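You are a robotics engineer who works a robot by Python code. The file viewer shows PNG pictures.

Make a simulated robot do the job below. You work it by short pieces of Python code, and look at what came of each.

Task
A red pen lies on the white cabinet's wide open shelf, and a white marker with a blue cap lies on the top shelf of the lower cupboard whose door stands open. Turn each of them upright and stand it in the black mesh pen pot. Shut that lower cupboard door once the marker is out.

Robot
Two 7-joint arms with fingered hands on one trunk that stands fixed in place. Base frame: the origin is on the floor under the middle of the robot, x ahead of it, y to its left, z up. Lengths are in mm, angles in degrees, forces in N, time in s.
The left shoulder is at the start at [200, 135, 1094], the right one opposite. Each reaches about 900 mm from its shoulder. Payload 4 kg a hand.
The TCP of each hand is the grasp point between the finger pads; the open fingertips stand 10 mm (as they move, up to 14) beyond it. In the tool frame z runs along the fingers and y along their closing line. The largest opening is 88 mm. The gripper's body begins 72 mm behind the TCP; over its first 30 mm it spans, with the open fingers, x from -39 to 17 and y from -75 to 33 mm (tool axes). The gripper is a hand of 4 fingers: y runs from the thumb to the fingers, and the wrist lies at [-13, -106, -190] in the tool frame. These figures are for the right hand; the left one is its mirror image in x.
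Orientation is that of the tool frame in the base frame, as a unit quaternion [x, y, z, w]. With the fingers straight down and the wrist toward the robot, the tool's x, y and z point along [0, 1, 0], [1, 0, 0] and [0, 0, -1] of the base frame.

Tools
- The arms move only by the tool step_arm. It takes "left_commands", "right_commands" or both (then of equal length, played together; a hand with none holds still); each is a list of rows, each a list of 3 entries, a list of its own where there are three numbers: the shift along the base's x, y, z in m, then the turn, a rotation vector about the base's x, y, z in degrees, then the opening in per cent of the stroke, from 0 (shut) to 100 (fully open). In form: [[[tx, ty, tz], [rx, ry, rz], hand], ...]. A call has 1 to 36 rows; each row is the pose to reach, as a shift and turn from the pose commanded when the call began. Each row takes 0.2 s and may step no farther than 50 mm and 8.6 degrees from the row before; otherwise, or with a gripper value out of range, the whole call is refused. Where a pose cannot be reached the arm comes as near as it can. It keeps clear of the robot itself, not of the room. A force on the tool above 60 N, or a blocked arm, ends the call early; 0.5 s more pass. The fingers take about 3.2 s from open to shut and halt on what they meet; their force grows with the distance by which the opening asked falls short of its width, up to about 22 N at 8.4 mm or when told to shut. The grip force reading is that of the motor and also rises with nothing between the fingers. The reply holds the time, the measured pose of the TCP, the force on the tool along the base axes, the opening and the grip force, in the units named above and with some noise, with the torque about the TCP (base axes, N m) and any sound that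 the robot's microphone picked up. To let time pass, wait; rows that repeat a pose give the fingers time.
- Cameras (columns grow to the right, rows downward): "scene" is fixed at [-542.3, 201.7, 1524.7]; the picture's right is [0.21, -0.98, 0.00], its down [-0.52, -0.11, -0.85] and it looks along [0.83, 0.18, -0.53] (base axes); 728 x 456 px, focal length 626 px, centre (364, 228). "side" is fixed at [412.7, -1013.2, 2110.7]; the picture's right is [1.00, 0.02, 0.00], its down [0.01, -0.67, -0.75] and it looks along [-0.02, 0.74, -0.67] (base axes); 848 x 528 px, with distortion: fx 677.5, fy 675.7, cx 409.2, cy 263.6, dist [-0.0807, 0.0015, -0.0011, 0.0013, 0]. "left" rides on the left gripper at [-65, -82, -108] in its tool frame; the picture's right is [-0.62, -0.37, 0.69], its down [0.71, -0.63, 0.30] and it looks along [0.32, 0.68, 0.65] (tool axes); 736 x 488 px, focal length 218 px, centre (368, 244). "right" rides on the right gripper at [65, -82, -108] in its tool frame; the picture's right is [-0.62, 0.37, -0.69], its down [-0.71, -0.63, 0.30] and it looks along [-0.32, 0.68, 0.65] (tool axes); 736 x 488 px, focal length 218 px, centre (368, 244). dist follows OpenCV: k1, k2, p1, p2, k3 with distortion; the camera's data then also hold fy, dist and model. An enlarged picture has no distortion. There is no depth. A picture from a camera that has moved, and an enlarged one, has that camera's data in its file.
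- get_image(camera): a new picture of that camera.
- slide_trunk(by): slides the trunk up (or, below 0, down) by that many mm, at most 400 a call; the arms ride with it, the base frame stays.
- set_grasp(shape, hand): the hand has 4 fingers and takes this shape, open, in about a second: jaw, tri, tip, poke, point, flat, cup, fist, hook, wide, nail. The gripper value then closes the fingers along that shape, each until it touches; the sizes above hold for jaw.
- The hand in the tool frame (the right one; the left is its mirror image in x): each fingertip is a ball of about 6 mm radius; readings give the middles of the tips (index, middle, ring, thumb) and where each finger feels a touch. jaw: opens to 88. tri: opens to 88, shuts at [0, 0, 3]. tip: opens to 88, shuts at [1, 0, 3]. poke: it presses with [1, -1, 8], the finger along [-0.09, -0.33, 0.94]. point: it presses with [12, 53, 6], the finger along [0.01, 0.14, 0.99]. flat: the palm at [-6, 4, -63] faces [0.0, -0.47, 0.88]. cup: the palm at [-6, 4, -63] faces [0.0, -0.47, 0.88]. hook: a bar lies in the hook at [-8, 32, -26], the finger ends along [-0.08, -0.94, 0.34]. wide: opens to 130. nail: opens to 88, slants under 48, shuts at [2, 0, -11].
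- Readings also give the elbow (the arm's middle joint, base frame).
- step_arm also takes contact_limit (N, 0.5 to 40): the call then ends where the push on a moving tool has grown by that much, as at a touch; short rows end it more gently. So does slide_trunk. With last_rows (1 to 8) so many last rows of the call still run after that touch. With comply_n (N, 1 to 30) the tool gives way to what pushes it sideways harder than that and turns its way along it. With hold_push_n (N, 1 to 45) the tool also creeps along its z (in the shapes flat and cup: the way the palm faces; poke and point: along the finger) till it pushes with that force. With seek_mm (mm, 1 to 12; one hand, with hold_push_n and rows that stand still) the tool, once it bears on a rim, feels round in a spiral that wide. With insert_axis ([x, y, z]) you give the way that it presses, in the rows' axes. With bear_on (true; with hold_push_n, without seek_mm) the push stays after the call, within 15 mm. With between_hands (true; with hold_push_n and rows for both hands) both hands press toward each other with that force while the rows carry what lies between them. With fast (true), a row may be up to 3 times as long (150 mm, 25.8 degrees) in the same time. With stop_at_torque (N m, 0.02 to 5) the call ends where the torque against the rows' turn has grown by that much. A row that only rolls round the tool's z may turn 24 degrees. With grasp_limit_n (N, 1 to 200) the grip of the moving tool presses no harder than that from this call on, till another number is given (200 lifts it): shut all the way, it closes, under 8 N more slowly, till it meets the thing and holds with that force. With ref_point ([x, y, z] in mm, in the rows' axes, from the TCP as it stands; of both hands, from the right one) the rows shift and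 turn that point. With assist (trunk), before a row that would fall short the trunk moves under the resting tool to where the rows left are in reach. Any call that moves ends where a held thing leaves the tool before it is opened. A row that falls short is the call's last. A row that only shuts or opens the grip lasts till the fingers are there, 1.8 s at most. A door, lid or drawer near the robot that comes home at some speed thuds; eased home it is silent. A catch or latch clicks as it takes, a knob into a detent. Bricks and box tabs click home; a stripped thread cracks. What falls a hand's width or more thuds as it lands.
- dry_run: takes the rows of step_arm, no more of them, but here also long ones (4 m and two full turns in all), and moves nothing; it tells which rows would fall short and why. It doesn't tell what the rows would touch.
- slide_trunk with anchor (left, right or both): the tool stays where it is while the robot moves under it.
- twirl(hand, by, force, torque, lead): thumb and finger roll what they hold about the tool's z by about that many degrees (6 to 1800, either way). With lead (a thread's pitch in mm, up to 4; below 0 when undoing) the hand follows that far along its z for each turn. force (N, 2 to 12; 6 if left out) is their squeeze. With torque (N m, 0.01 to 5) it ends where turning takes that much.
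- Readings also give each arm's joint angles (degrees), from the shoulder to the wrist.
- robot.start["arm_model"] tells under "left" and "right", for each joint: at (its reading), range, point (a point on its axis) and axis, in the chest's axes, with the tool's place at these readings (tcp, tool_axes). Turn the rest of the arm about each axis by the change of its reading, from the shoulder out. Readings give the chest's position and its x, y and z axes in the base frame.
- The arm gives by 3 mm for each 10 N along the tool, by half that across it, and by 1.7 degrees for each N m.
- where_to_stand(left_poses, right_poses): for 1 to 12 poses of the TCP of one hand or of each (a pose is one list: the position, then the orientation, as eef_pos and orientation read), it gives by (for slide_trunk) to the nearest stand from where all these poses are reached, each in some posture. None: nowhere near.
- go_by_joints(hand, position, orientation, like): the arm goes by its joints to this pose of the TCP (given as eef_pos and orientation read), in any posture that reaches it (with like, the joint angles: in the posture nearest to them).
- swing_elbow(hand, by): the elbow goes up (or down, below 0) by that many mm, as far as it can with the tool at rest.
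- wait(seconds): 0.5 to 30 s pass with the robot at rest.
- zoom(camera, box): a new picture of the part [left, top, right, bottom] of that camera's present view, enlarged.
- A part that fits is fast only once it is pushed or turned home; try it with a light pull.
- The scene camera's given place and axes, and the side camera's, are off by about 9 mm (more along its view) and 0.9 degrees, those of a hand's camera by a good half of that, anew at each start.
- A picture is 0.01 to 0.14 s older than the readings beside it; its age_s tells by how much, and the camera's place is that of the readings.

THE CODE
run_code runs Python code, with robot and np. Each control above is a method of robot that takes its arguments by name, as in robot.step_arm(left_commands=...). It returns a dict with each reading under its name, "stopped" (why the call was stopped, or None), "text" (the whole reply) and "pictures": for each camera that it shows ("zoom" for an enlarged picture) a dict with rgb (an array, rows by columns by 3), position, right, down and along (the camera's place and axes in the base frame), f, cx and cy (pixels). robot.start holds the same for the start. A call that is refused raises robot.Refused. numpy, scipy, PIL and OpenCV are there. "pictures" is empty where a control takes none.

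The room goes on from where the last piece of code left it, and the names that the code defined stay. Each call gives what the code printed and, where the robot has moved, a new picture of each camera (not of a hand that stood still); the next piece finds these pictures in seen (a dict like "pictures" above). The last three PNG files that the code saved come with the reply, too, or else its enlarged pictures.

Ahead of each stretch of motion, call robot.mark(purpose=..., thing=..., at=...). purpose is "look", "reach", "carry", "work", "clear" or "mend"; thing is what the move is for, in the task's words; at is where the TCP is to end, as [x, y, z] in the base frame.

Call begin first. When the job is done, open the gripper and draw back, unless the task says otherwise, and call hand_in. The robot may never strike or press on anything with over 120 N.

Request:
begin()

```text
The code runs in /workdir/runs/start0.
clock: 0.0
left_eef_pos: [312.9, 339.6, 1291.2]
left_orientation: [0.707, 0.707, 0.0, 0.0]
left_contact_force: [-0.2, -0.1, -0.2]
left_wrist_torque: [0.03, 0.01, 0.0]
left_gripper_width: 87.5
left_grip_force: 0.1
left_shape: jaw
left_fingertips: [[-4.9, 49.2, 2.4], [8.6, 49.7, 3.2], [23.0, 49.3, -0.1], [-0.2, -50.9, 0.8]]
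left_joint angles: [10.1, -38.5, -37.6, 111.6, 3.8, 73.6, -46.9]
left_elbow: [-2.2, 119.1, 1393.4]
right_eef_pos: [606.8, 76.0, 1199.7]
right_orientation: [0.707, 0.707, -0.001, 0.001]
right_contact_force: [-0.4, 0.2, 0.0]
right_wrist_torque: [0.03, 0.02, -0.02]
right_gripper_width: 87.3
right_grip_force: 0.1
right_shape: jaw
right_fingertips: [[4.8, 49.6, 1.9], [-9.1, 50.2, 3.1], [-23.2, 50.3, 0.7], [0.3, -49.4, 1.0]]
right_joint angles: [5.7, 1.3, 39.8, 107.0, -30.2, 44.0, 50.6]
right_elbow: [241.6, -112.9, 1454.8]
trunk travel left (down, up): [-549.0, 221.0]
chest position: [201.4, 0.6, 1092.5]
chest axes: [[1.0, 0.0, -0.0008], [0.0, 1.0, -0.0002], [0.0008, 0.0002, 1.0]]
at 0 s; pictures: scene, right, left, side
```

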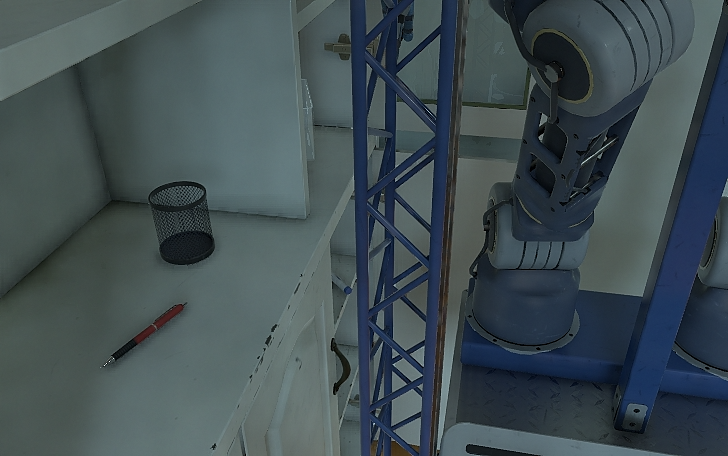

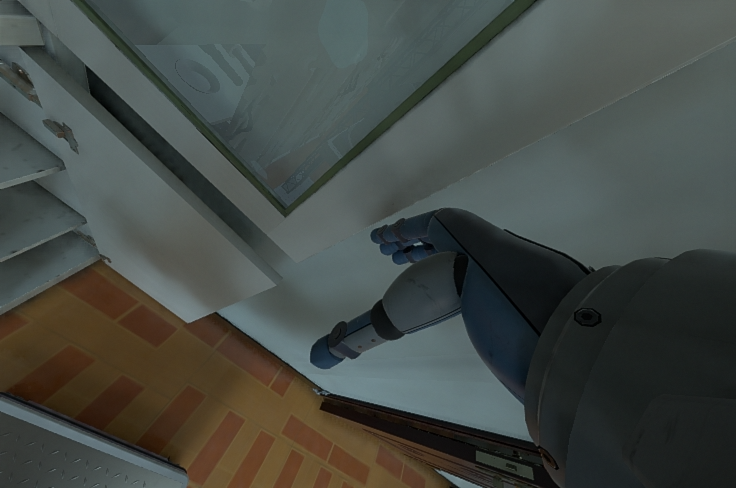

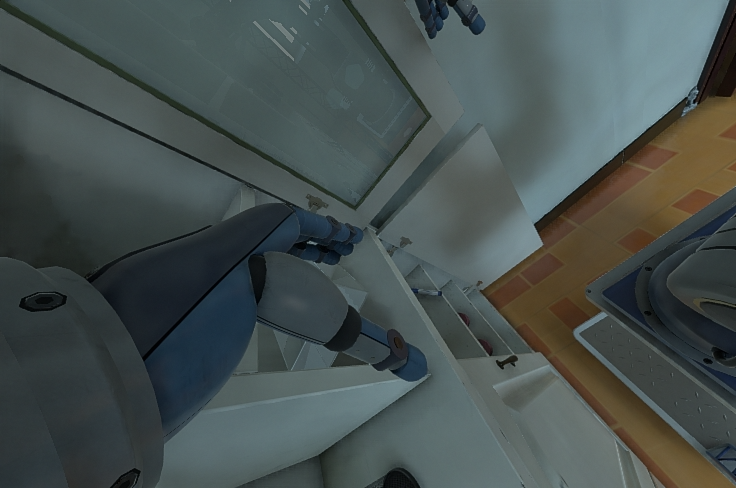

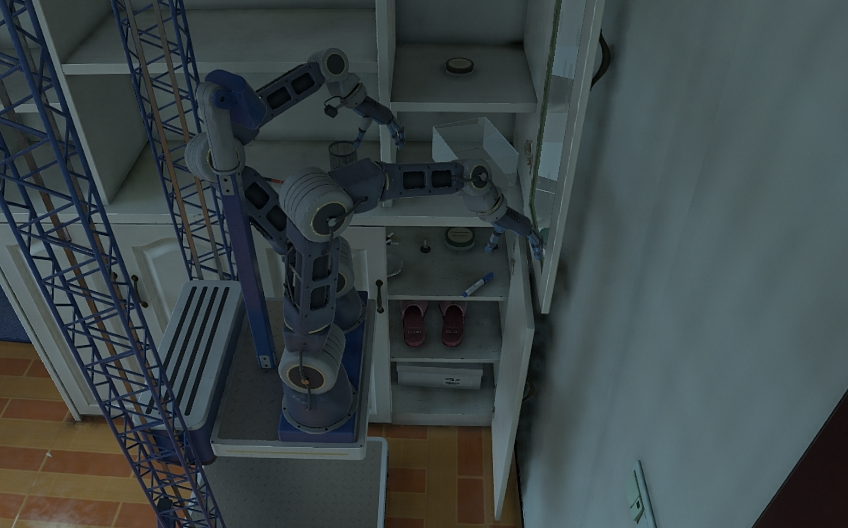

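```python
import numpy as np, json
from PIL import Image
print(robot.start.keys())
print(json.dumps(robot.start["arm_model"], default=lambda o: np.asarray(o).tolist()))
for k,p in robot.start['pictures'].items():
    print(k, {a:(np.asarray(b).tolist() if a!='rgb' else b.shape) for a,b in p.items()})
def save(p,name,scale=1,gain=1.6):
    a=np.clip(p['rgb'].astype(float)*gain,0,255).astype(np.uint8)
    im=Image.fromarray(a)
    if scale!=1: im=im.resize((int(im.width*scale),int(im.height*scale)),Image.LANCZOS)
    im.save(name)
S=robot.start['pictures']
save(S['scene'],'a.png',2);save(S['side'],'b.png',2);save(S['left'],'c.png',2)
```

```text
dict_keys(['stopped', 'text', 'clock', 'left_eef_pos', 'left_orientation', 'left_contact_force', 'left_wrist_torque', 'left_gripper_width', 'left_grip_force', 'left_shape', 'left_fingertips', 'left_joint angles', 'left_elbow', 'right_eef_pos', 'right_orientation', 'right_contact_force', 'right_wrist_torque', 'right_gripper_width', 'right_grip_force', 'right_shape', 'right_fingertips', 'right_joint angles', 'right_elbow', 'trunk travel left (down, up)', 'chest position', 'chest axes', 'pictures', 'arm_model'])
{"left": {"at": [10.13, -38.47, -37.62, 111.63, 3.81, 73.61, -46.89], "range": [[-124.0, 124.0], [-84.0, 118.0], [-147.0, 147.0], [2.0, 147.0], [-164.0, 164.0], [-115.0, 115.0], [-172.0, 172.0]], "point": [[-0.8, 134.8, -149.5], [-0.9, 134.8, 0.5], [-67.2, 122.9, 85.1], [-203.2, 121.5, 300.7], [-146.6, 199.1, 351.8], [4.1, 351.3, 388.7], [46.3, 351.3, 332.9]], "axis": [[-0.0008, -0.0002, 1.0], [-0.1759, 0.9844, 0.0001], [0.613, 0.1096, -0.7824], [-0.6095, 0.6957, -0.3801], [-0.6933, -0.7003, -0.1701], [-0.5826, 0.6836, -0.4396], [-0.6025, -0.0002, 0.7981]], "slides": [false, false, false, false, false, false, false], "tcp": [110.2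, 338.7, 199.0], "tool_axes": [[0.0, 1.0, 0.0003], [1.0, 0.0, 0.0009], [0.0009, 0.0003, -1.0]]}, "right": {"at": [5.67, 1.31, 39.79, 106.95, -30.16, 44.0, 50.64], "range": [[-124.0, 124.0], [-84.0, 118.0], [-147.0, 147.0], [2.0, 147.0], [-164.0, 164.0], [-115.0, 115.0], [-172.0, 172.0]], "point": [[-0.8, -135.2, -149.6], [-0.9, -135.2, 0.4], [1.5, -135.5, 108.5], [37.6, -115.4, 360.1], [127.6, -54.5, 363.9], [298.3, 62.3, 297.0], [340.5, 62.4, 241.2]], "axis": [[0.0008, 0.0002, -1.0], [0.0987, 0.9951, 0.0003], [0.0219, -0.0025, 0.9998], [-0.5608, 0.8278, 0.0143], [0.7853, 0.5373, -0.3075], [-0.6166, 0.6348, -0.4656], [0.6031, 0.0008, -0.7977]], "slides": [false, false, false, false, false, false, false], "tcp": [404.5, 75.1, 107.4], "tool_axes": [[0.0002, 1.0, 0.0011], [1.0, -0.0002, 0.0016], [0.0016, 0.0011, -1.0]]}}
scene {'position': [-542.3, 201.7, 1524.7], 'right': [0.2074, -0.9783, 0.0], 'down': [-0.5179, -0.1098, -0.8483], 'along': [0.8299, 0.1759, -0.5295], 'f': 626.4, 'cx': 364.0, 'cy': 228.0, 'age_s': 0.062, 'rgb': (456, 728, 3)}
right {'position': [523.9, 141.4, 1307.6], 'right': [0.3681, -0.6211, 0.692], 'down': [-0.6297, -0.714, -0.306], 'along': [0.6841, -0.3231, -0.6539], 'f': 217.8, 'cx': 368.0, 'cy': 244.0, 'age_s': 0.054, 'rgb': (488, 736, 3)}
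left {'position': [231.1, 275.0, 1399.9], 'right': [-0.3686, -0.6201, -0.6926], 'down': [-0.6293, 0.7149, -0.305], 'along': [0.6842, 0.3234, -0.6536], 'f': 217.8, 'cx': 368.0, 'cy': 244.0, 'age_s': 0.038, 'rgb': (488, 736, 3)}
side {'position': [412.7, -1013.2, 2110.7], 'right': [0.9998, 0.0207, 0.0], 'down': [0.0138, -0.6668, -0.7451], 'along': [-0.0155, 0.745, -0.6669], 'f': 677.5, 'cx': 409.2, 'cy': 263.6, 'fy': 675.7, 'dist': [-0.0807, 0.0015, -0.0011, 0.0013, 0.0], 'model': 'radial', 'age_s': 0.093, 'rgb': (528, 848, 3)}
at 0 s; pictures: a.png, b.png, c.png
```

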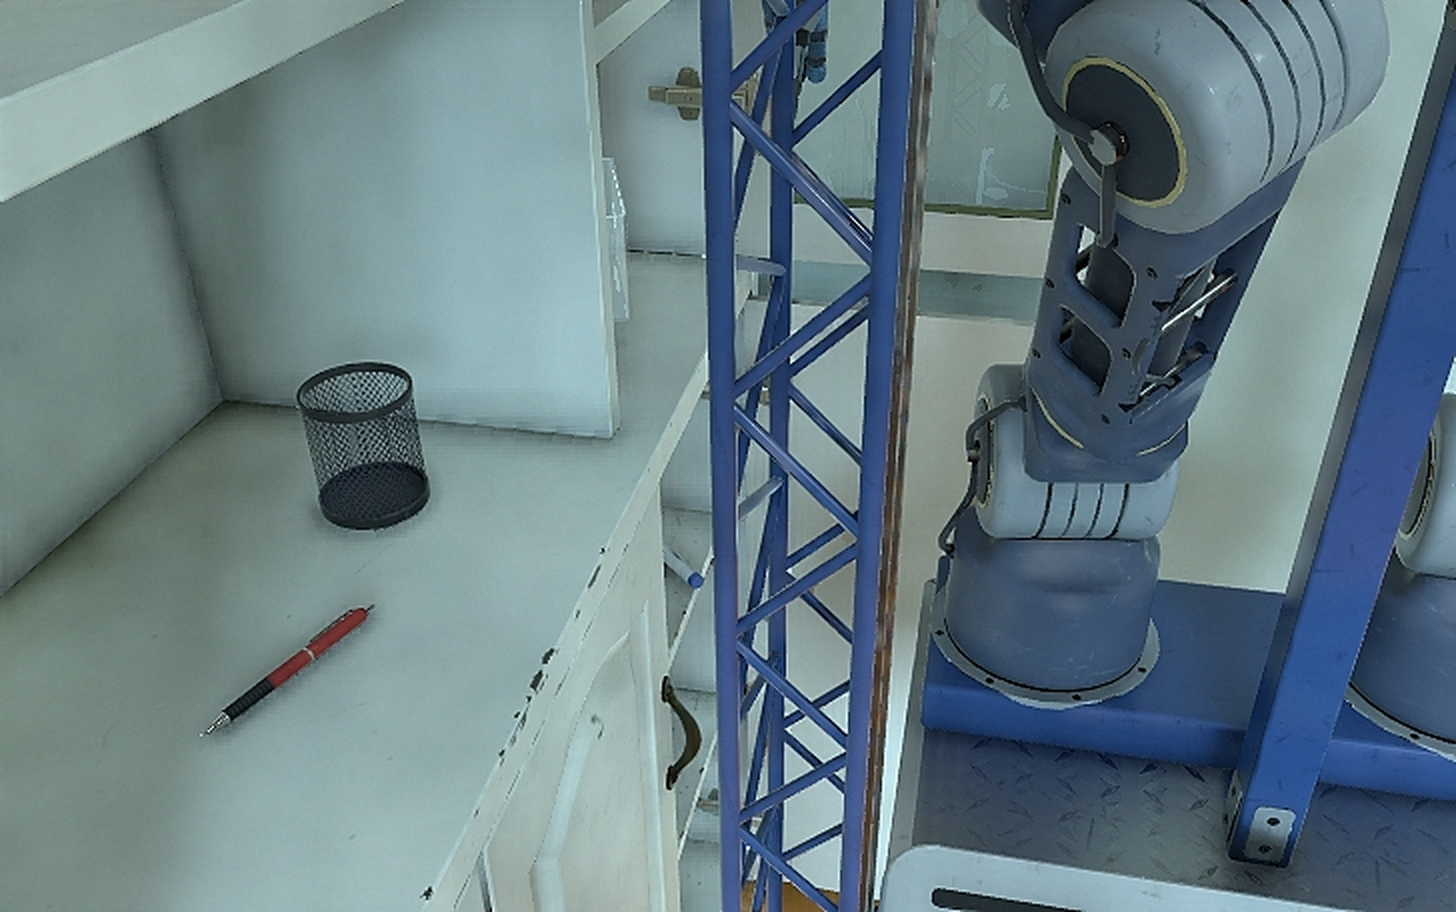

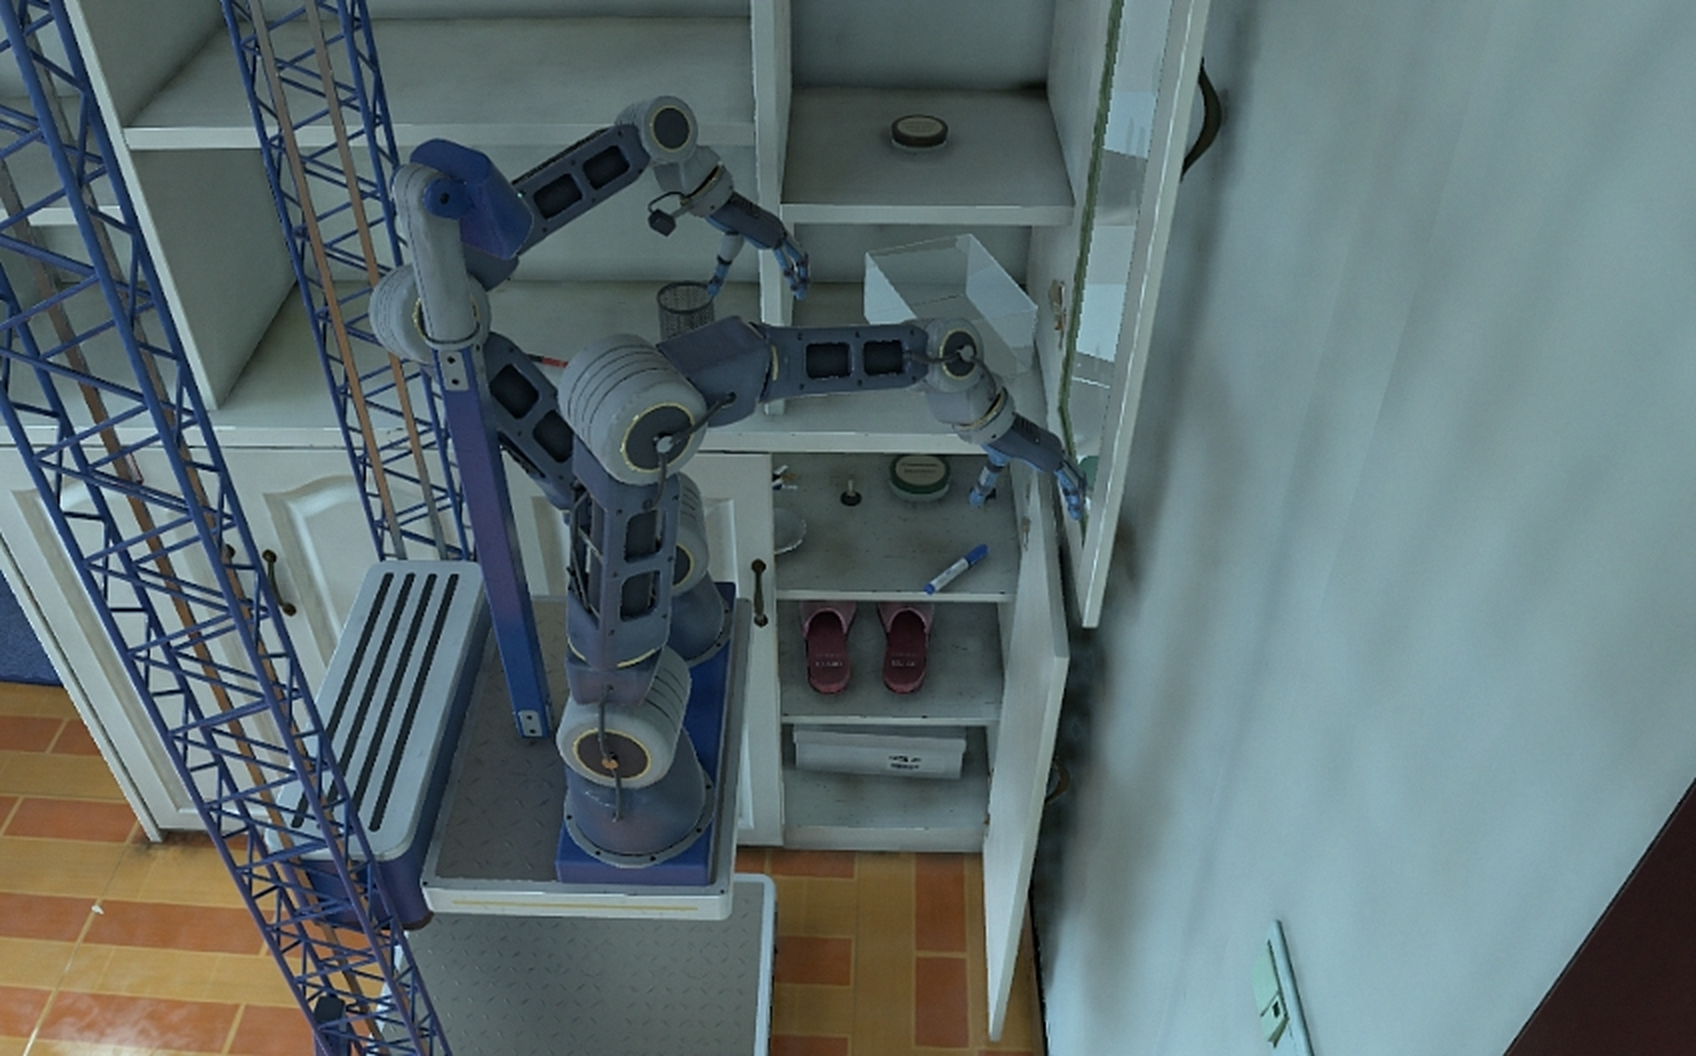

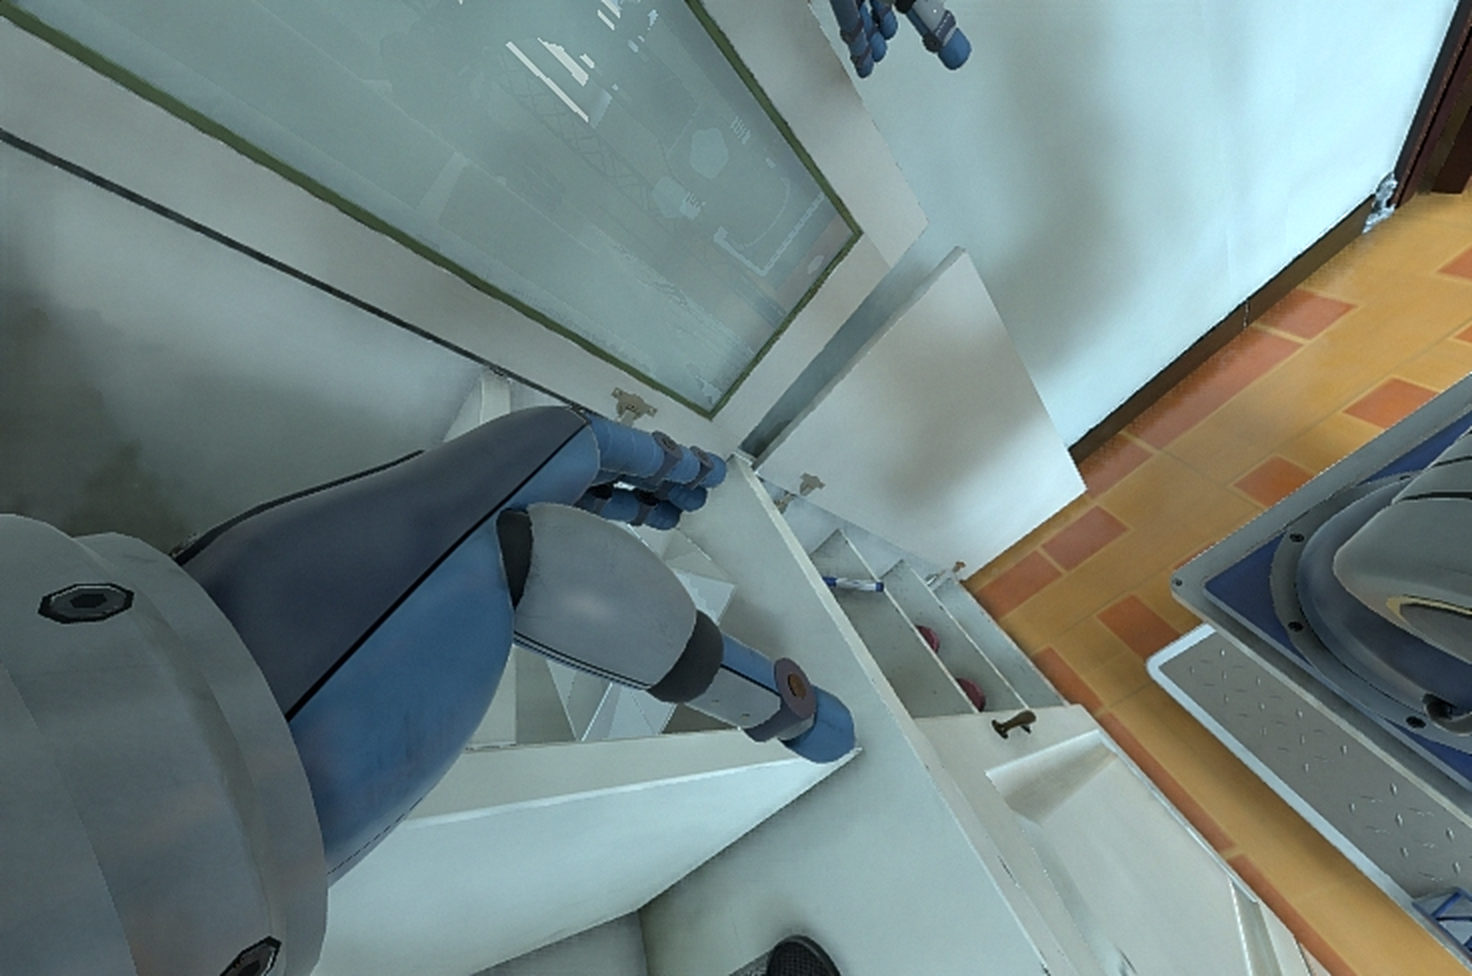

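```python
import cv2
from scipy.spatial.transform import Rotation as Rot
np.set_printoptions(precision=2,suppress=True,linewidth=160)
def ray(p,u,v):
    fx=p['f'];fy=p.get('fy',fx)
    if 'dist' in p and p['dist'] is not None:
        K=np.array([[fx,0,p['cx']],[0,fy,p['cy']],[0,0,1.]])
        x,y=cv2.undistortPoints(np.array([[[u,v]]],float),K,np.array(p['dist'],float))[0,0]
    else: x=(u-p['cx'])/fx;y=(v-p['cy'])/fy
    d=np.array(p['along'])+x*np.array(p['right'])+y*np.array(p['down'])
    return np.array(p['position'],float),d/np.linalg.norm(d)
def proj(p,P):
    P=np.asarray(P,float)-np.array(p['position'])
    z=P@np.array(p['along']);x=P@np.array(p['right'])/z;y=P@np.array(p['down'])/z
    if 'dist' in p and p['dist'] is not None:
        k1,k2,p1,p2,k3=p['dist'];r2=x*x+y*y
        c=1+k1*r2+k2*r2*r2+k3*r2**3
        x,y=x*c+2*p1*x*y+p2*(r2+2*x*x),y*c+p1*(r2+2*y*y)+2*p2*x*y
    return np.array([p['cx']+p['f']*x,p['cy']+p.get('fy',p['f'])*y]).T
def tri(*rays):
    A=np.zeros((3,3));b=np.zeros(3)
    for o,d in rays:
        M=np.eye(3)-np.outer(d,d);A+=M;b+=M@o
    P=np.linalg.solve(A,b)
    return P,[float(round(np.linalg.norm(np.cross(P-o,d)),1)) for o,d in rays]
def hit(r,ax,val):
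    o,d=r;return o+d*(val-o[ax])/d[ax]
def zm(cam,box,name,gain=1.6):
    z=robot.zoom(camera=cam,box=box)['pictures']['zoom'];save(z,name,1,gain);print(z['rgb'].shape);return z
z1=zm('side',[370,200,570,330],'a.png')
z2=zm('side',[230,110,410,230],'b.png')
z3=zm('scene',[70,160,370,390],'c.png')
```

```text
(527, 848, 3)
(527, 848, 3)
(456, 728, 3)
at 0 s; pictures: a.png, b.png, c.png
```

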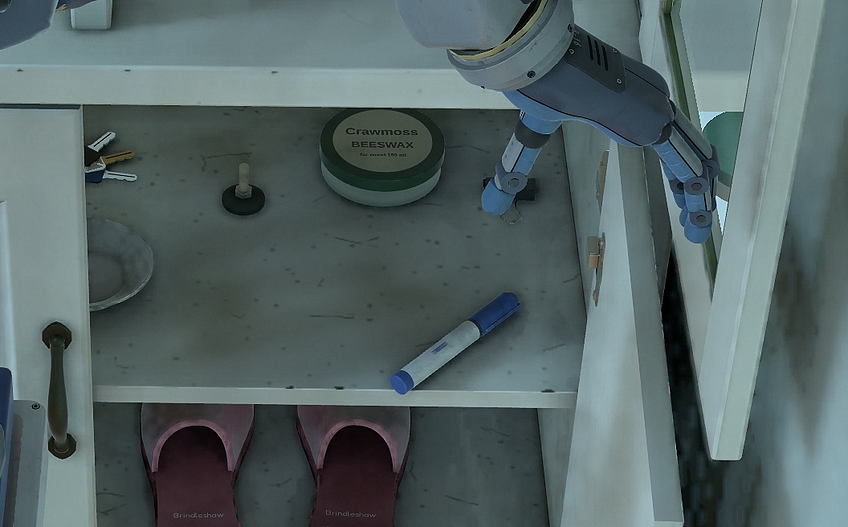

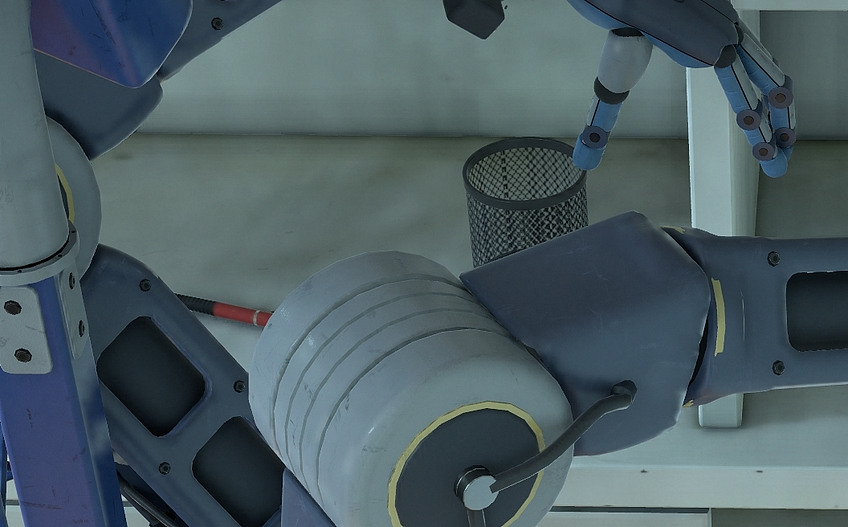

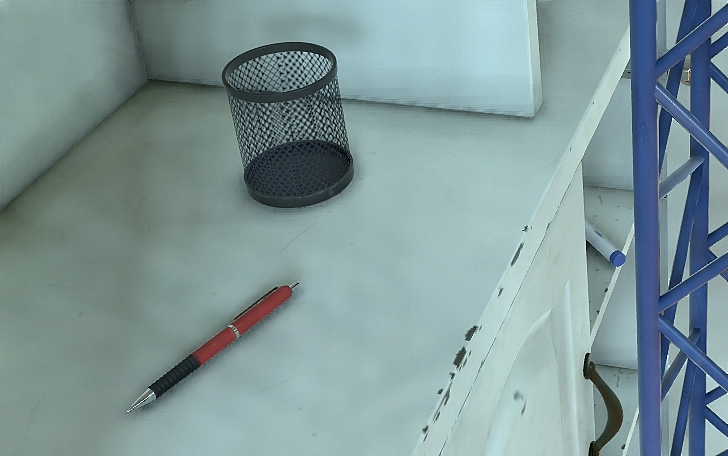

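```python
L=S['left'];Rr=S['right'];SC=S['scene'];SD=S['side']
print('divider',tri(ray(z3,533,117),ray(z2,699,427),ray(L,430,375)))
print('marker end',tri(ray(z1,400,384),ray(z3,618,259),ray(L,440,293)))
print('pot rim',tri(ray(z2,525,170),ray(z3,279,68)))
print('pen b/r',tri(ray(z2,214,309),ray(z3,195,360)))
print('handle top',tri(ray(z1,57,336),ray(z3,588,365),ray(L,499,364)))
print('low door top outer',tri(ray(SD,528,328),ray(L,482,125),ray(Rr,277,286)))
print('low door bottom outer',tri(ray(SD,495,520),ray(L,543,244),ray(Rr,188,322)))
print('up door bottom outer',tri(ray(SD,542,313),ray(L,463,113),ray(Rr,296,262)))
za=zm('left',[340,100,580,380],'a.png',1.8)
zb=zm('right',[0,0,400,350],'b.png',1.8)
zc=zm('side',[440,220,620,528],'c.png',1.8)
```

```text
divider (array([310.28, 490.44, 984.65]), [7.7, 8.3, 14.1])
marker end (array([555.85, 480.71, 652.74]), [6.3, 9.4, 13.6])
pot rim (array([ 189.48,  635.91, 1077.07]), [2.9, 2.9])
pen b/r (array([-22.45, 605.63, 984.09]), [2.3, 2.3])
handle top (array([294.43, 447.94, 728.88]), [4.5, 10.0, 13.2])
low door top outer (array([669.98,  67.94, 949.06]), [3.6, 3.1, 1.4])
low door bottom outer (array([675.93,  74.54,   1.45]), [2.8, 3.7, 3.0])
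up door bottom outer (array([699.77,  77.66, 992.64]), [6.0, 4.5, 2.7])
(488, 736, 3)
(488, 736, 3)
(527, 848, 3)
at 0 s; pictures: a.png, b.png, c.png
```

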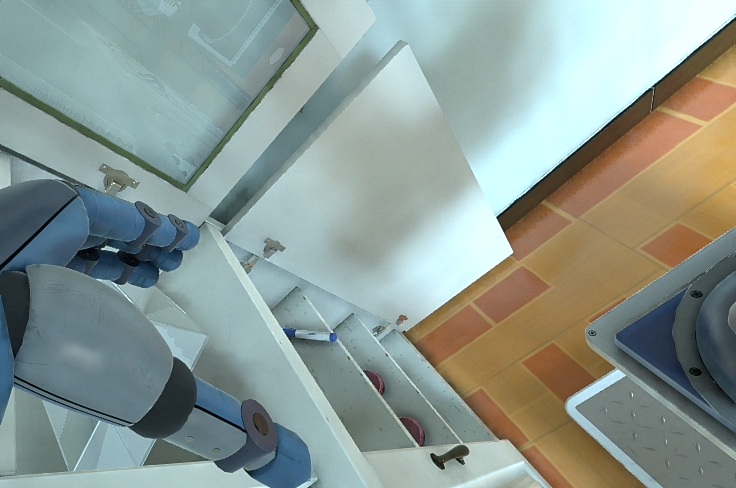

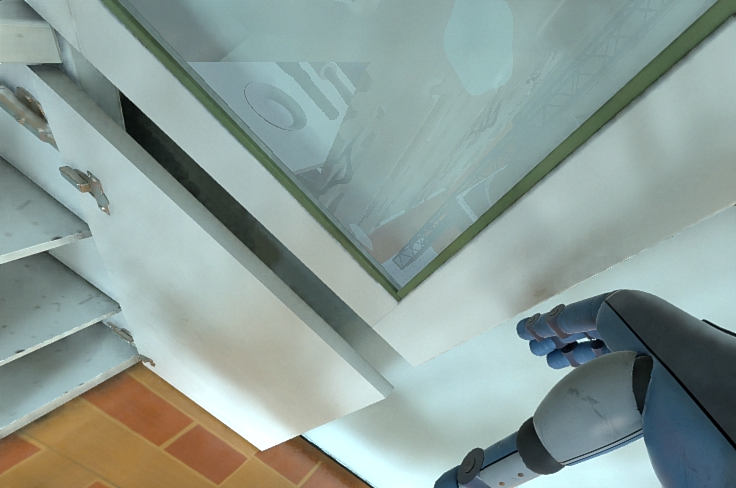

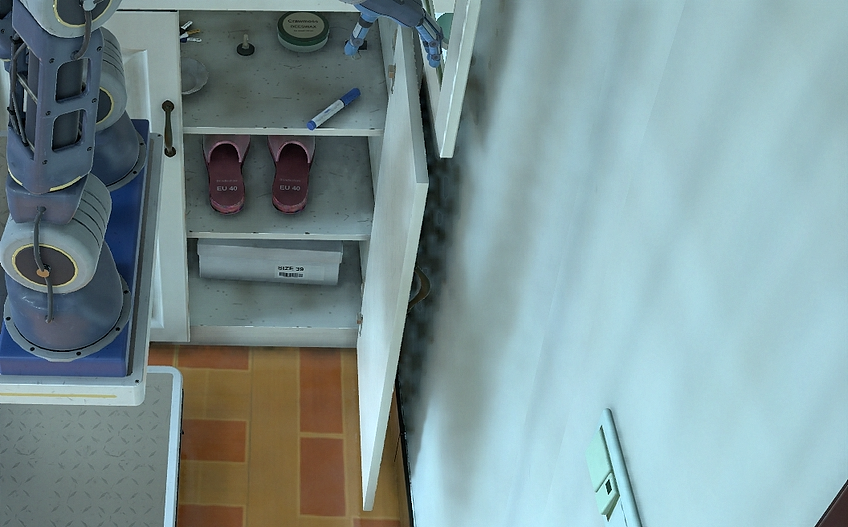

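```python
def T_of(r,h):
    return np.array(r[h+'_eef_pos'],float),Rot.from_quat(r[h+'_orientation']).as_matrix()
def tips(r,h):
    p,R=T_of(r,h);return p+np.array(r[h+'_fingertips'])@R.T
def draw(p,pts,name,gain=1.7,scale=1.5,lines=(),rad=3):
    a=np.clip(p['rgb'].astype(float)*gain,0,255).astype(np.uint8)
    a=cv2.resize(a,None,fx=scale,fy=scale,interpolation=cv2.INTER_CUBIC)
    pos=np.array(p['position']);al=np.array(p['along'])
    for P in pts:
        if (np.array(P)-pos)@al<5: continue
        u=proj(p,P)*scale
        cv2.circle(a,(int(round(u[0])),int(round(u[1]))),rad,(255,255,0),1)
    for A,B in lines:
        Q=np.linspace(A,B,30);Q=Q[(Q-pos)@al>20]
        if len(Q)<2: continue
        U=np.clip(proj(p,Q)*scale,-1e4,1e4).round().astype(np.int32)
        cv2.polylines(a,[U],False,(255,60,60),1,cv2.LINE_AA)
    Image.fromarray(a).save(name)
st=robot.start
tl,tr=tips(st,'left'),tips(st,'right')
def Z(cam,box): return robot.zoom(camera=cam,box=box)['pictures']['zoom']
q1=Z('side',[310,80,450,168]);q2=Z('side',[450,200,590,288]);q3=Z('scene',[310,0,450,88])
draw(q1,tl,'a.png');draw(q2,tr,'b.png');draw(q3,np.r_[tl,tr],'c.png')
print({k:v for k,v in q1.items() if k!='rgb'})
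print(robot.dry_run(left_commands=[[[0,0,-0.05],[0,0,0],100]]))
```

```text
{'position': array([  412.7, -1013.2,  2110.7]), 'right': array([1.  , 0.02, 0.  ]), 'down': array([ 0.01, -0.67, -0.75]), 'along': array([-0.02,  0.74, -0.67]), 'f': 3989.7, 'cx': 597.7, 'cy': 1091.8, 'age_s': 0.093}
{'stopped': None, 'text': 'every row is in reach\nleft fingertips at the last pose, as now bent (base frame): [[360.0, 334.0, 1240.0], [361.0, 348.0, 1239.0], [361.0, 362.0, 1242.0], [261.0, 339.0, 1241.0]]', 'every row is in reach': '', 'left fingertips at the last pose, as now bent (base frame)': [[360.0, 334.0, 1240.0], [361.0, 348.0, 1239.0], [361.0, 362.0, 1242.0], [261.0, 339.0, 1241.0]], 'pictures': {}}
at 0 s; pictures: scene, side, a.png, b.png, c.png
```

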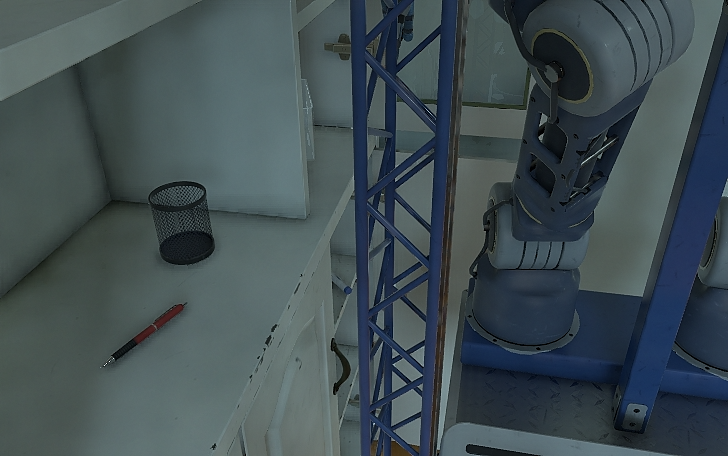

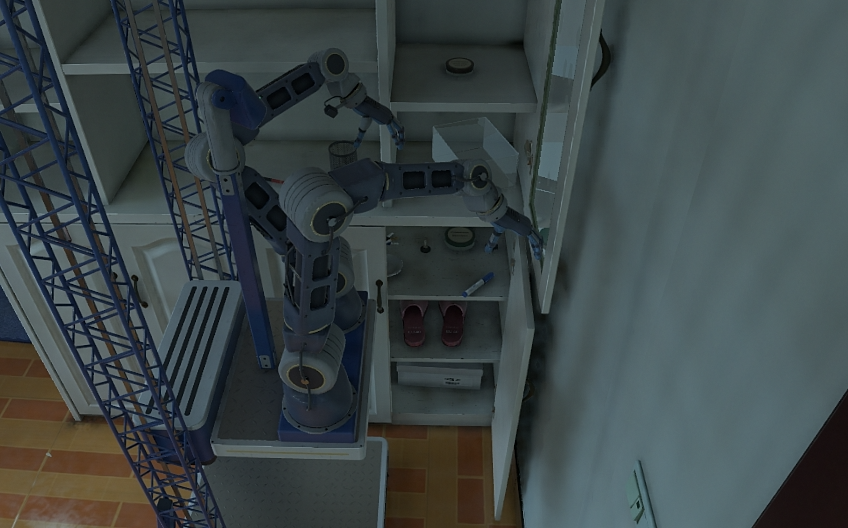

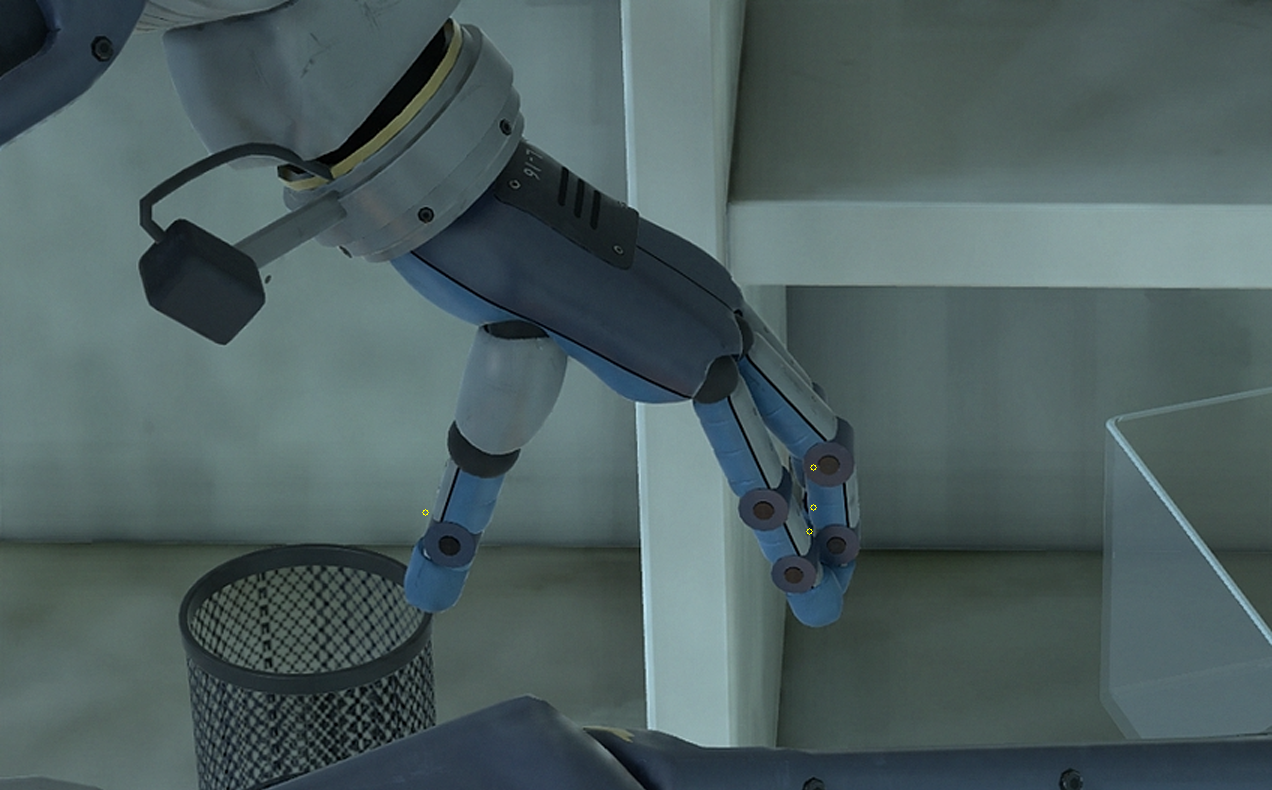

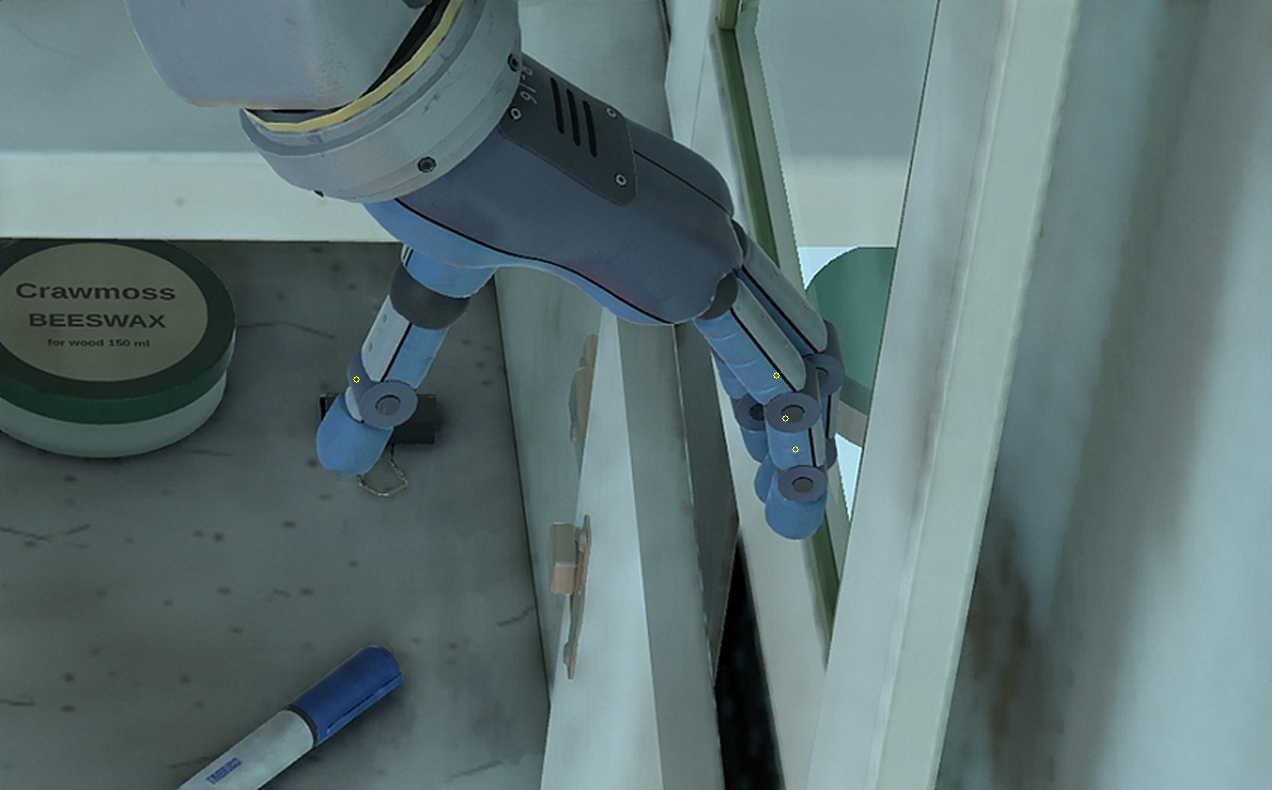

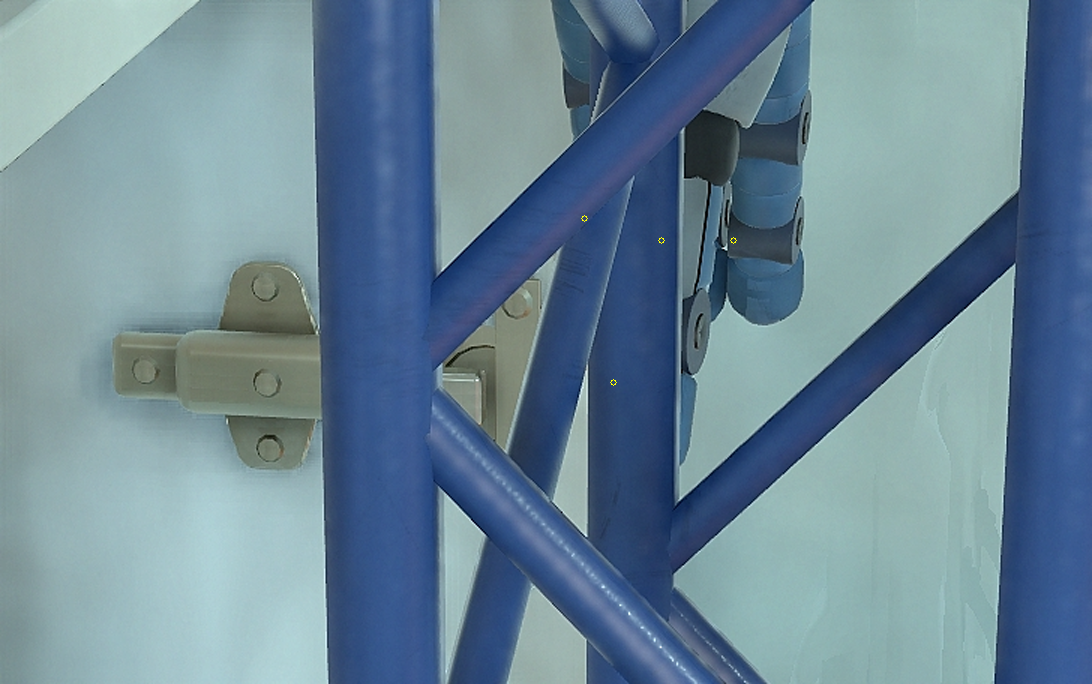

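```python
q4=Z('left',[300,200,540,400]);q5=Z('left',[380,0,600,146]);q6=Z('right',[170,200,450,386])
draw(q4,tl,'a.png',scale=2);draw(q5,tr,'b.png',scale=2);draw(q6,tr,'c.png',scale=2)
```

```text
at 0 s; pictures: a.png, b.png, c.png
```

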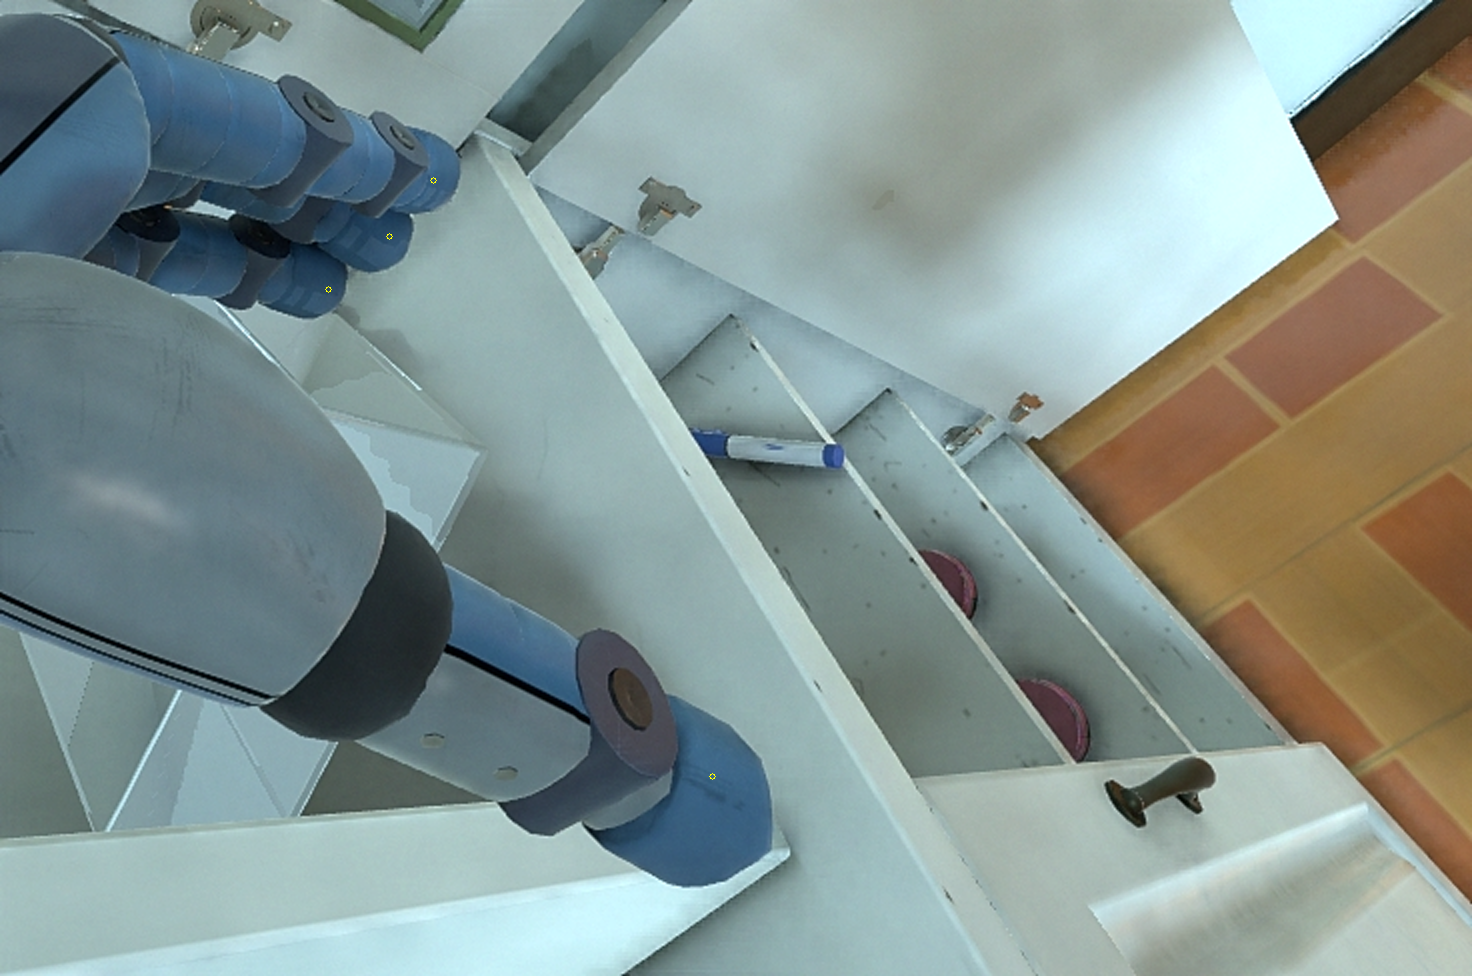

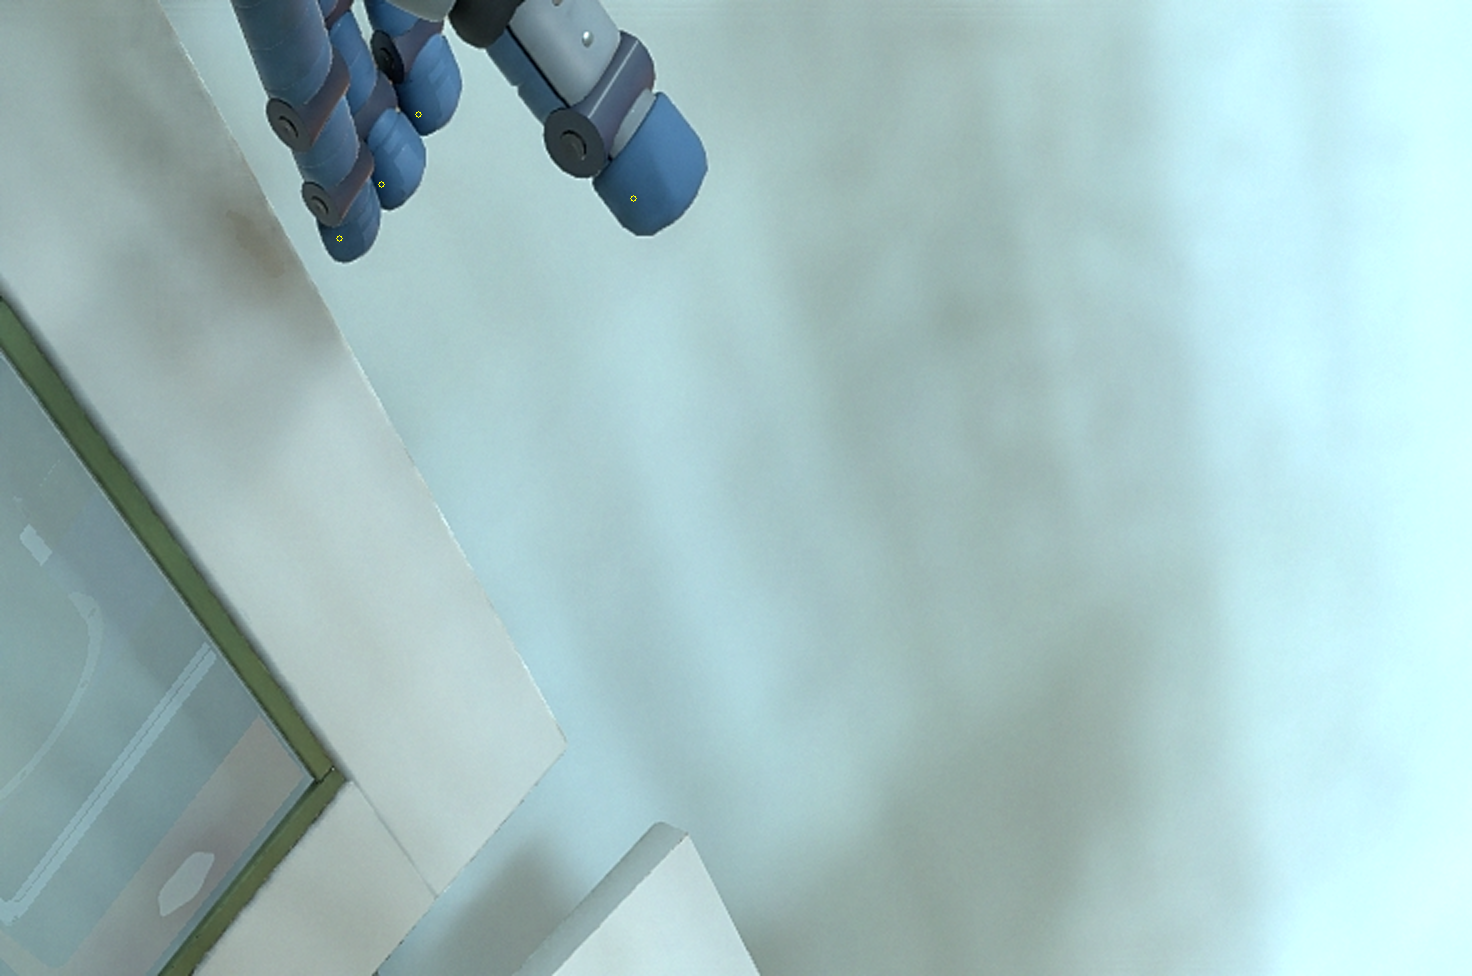

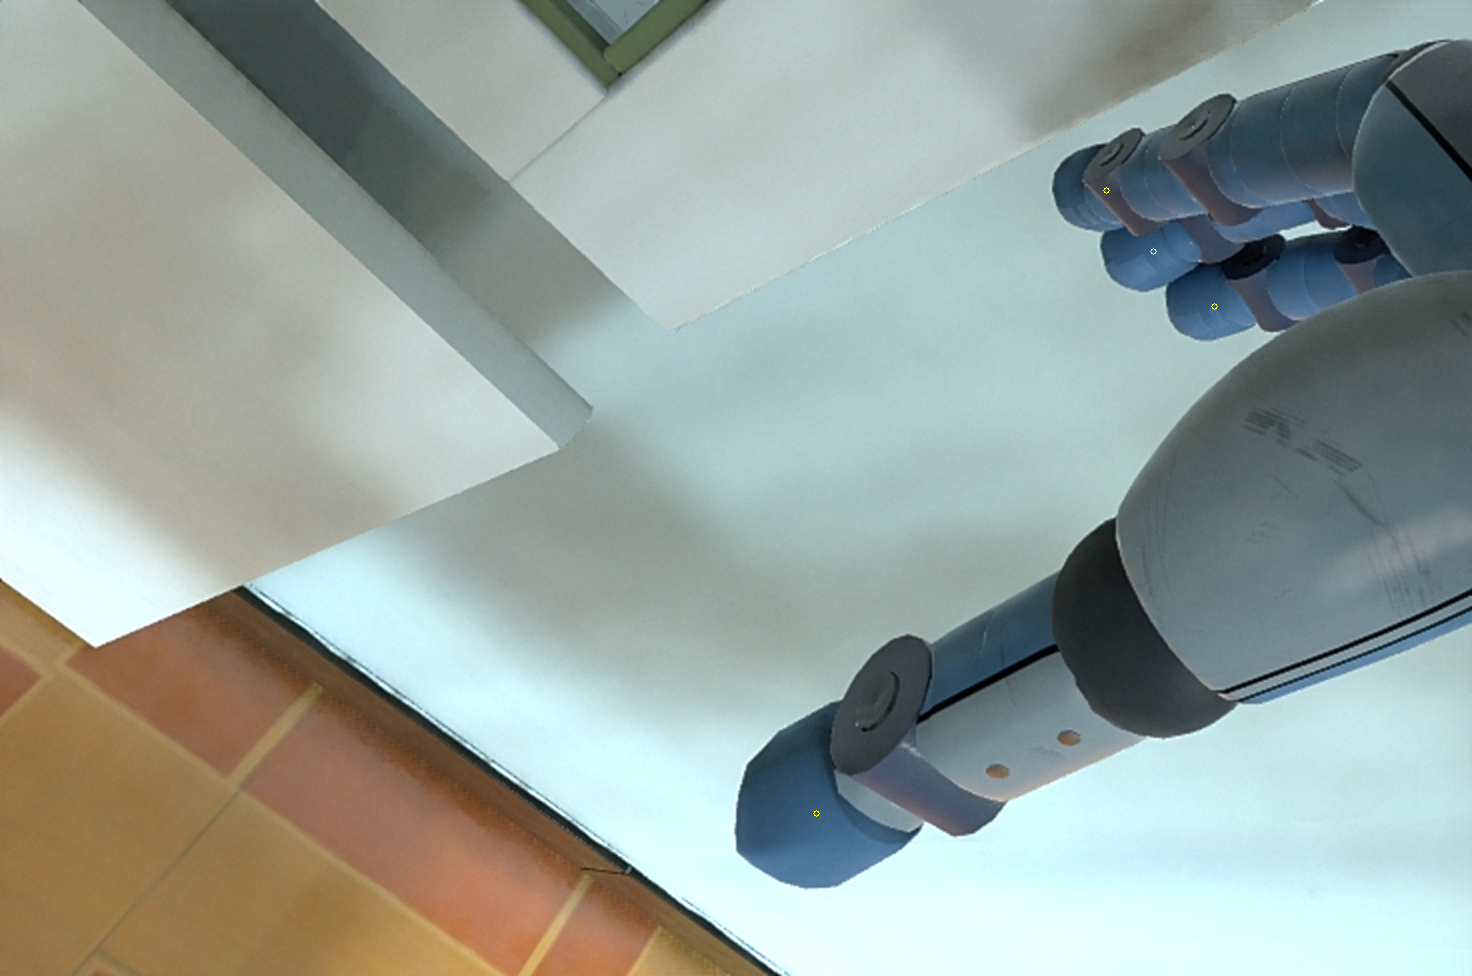

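```python
q7=Z('side',[360,185,560,335]);q8=Z('scene',[270,190,400,400]);q9=Z('right',[0,0,200,280])
draw(q7,[],'a.png',scale=2);draw(q8,[],'b.png',scale=2);draw(q9,[],'c.png',scale=2)
```

```text
at 0 s; pictures: a.png, b.png, c.png
```

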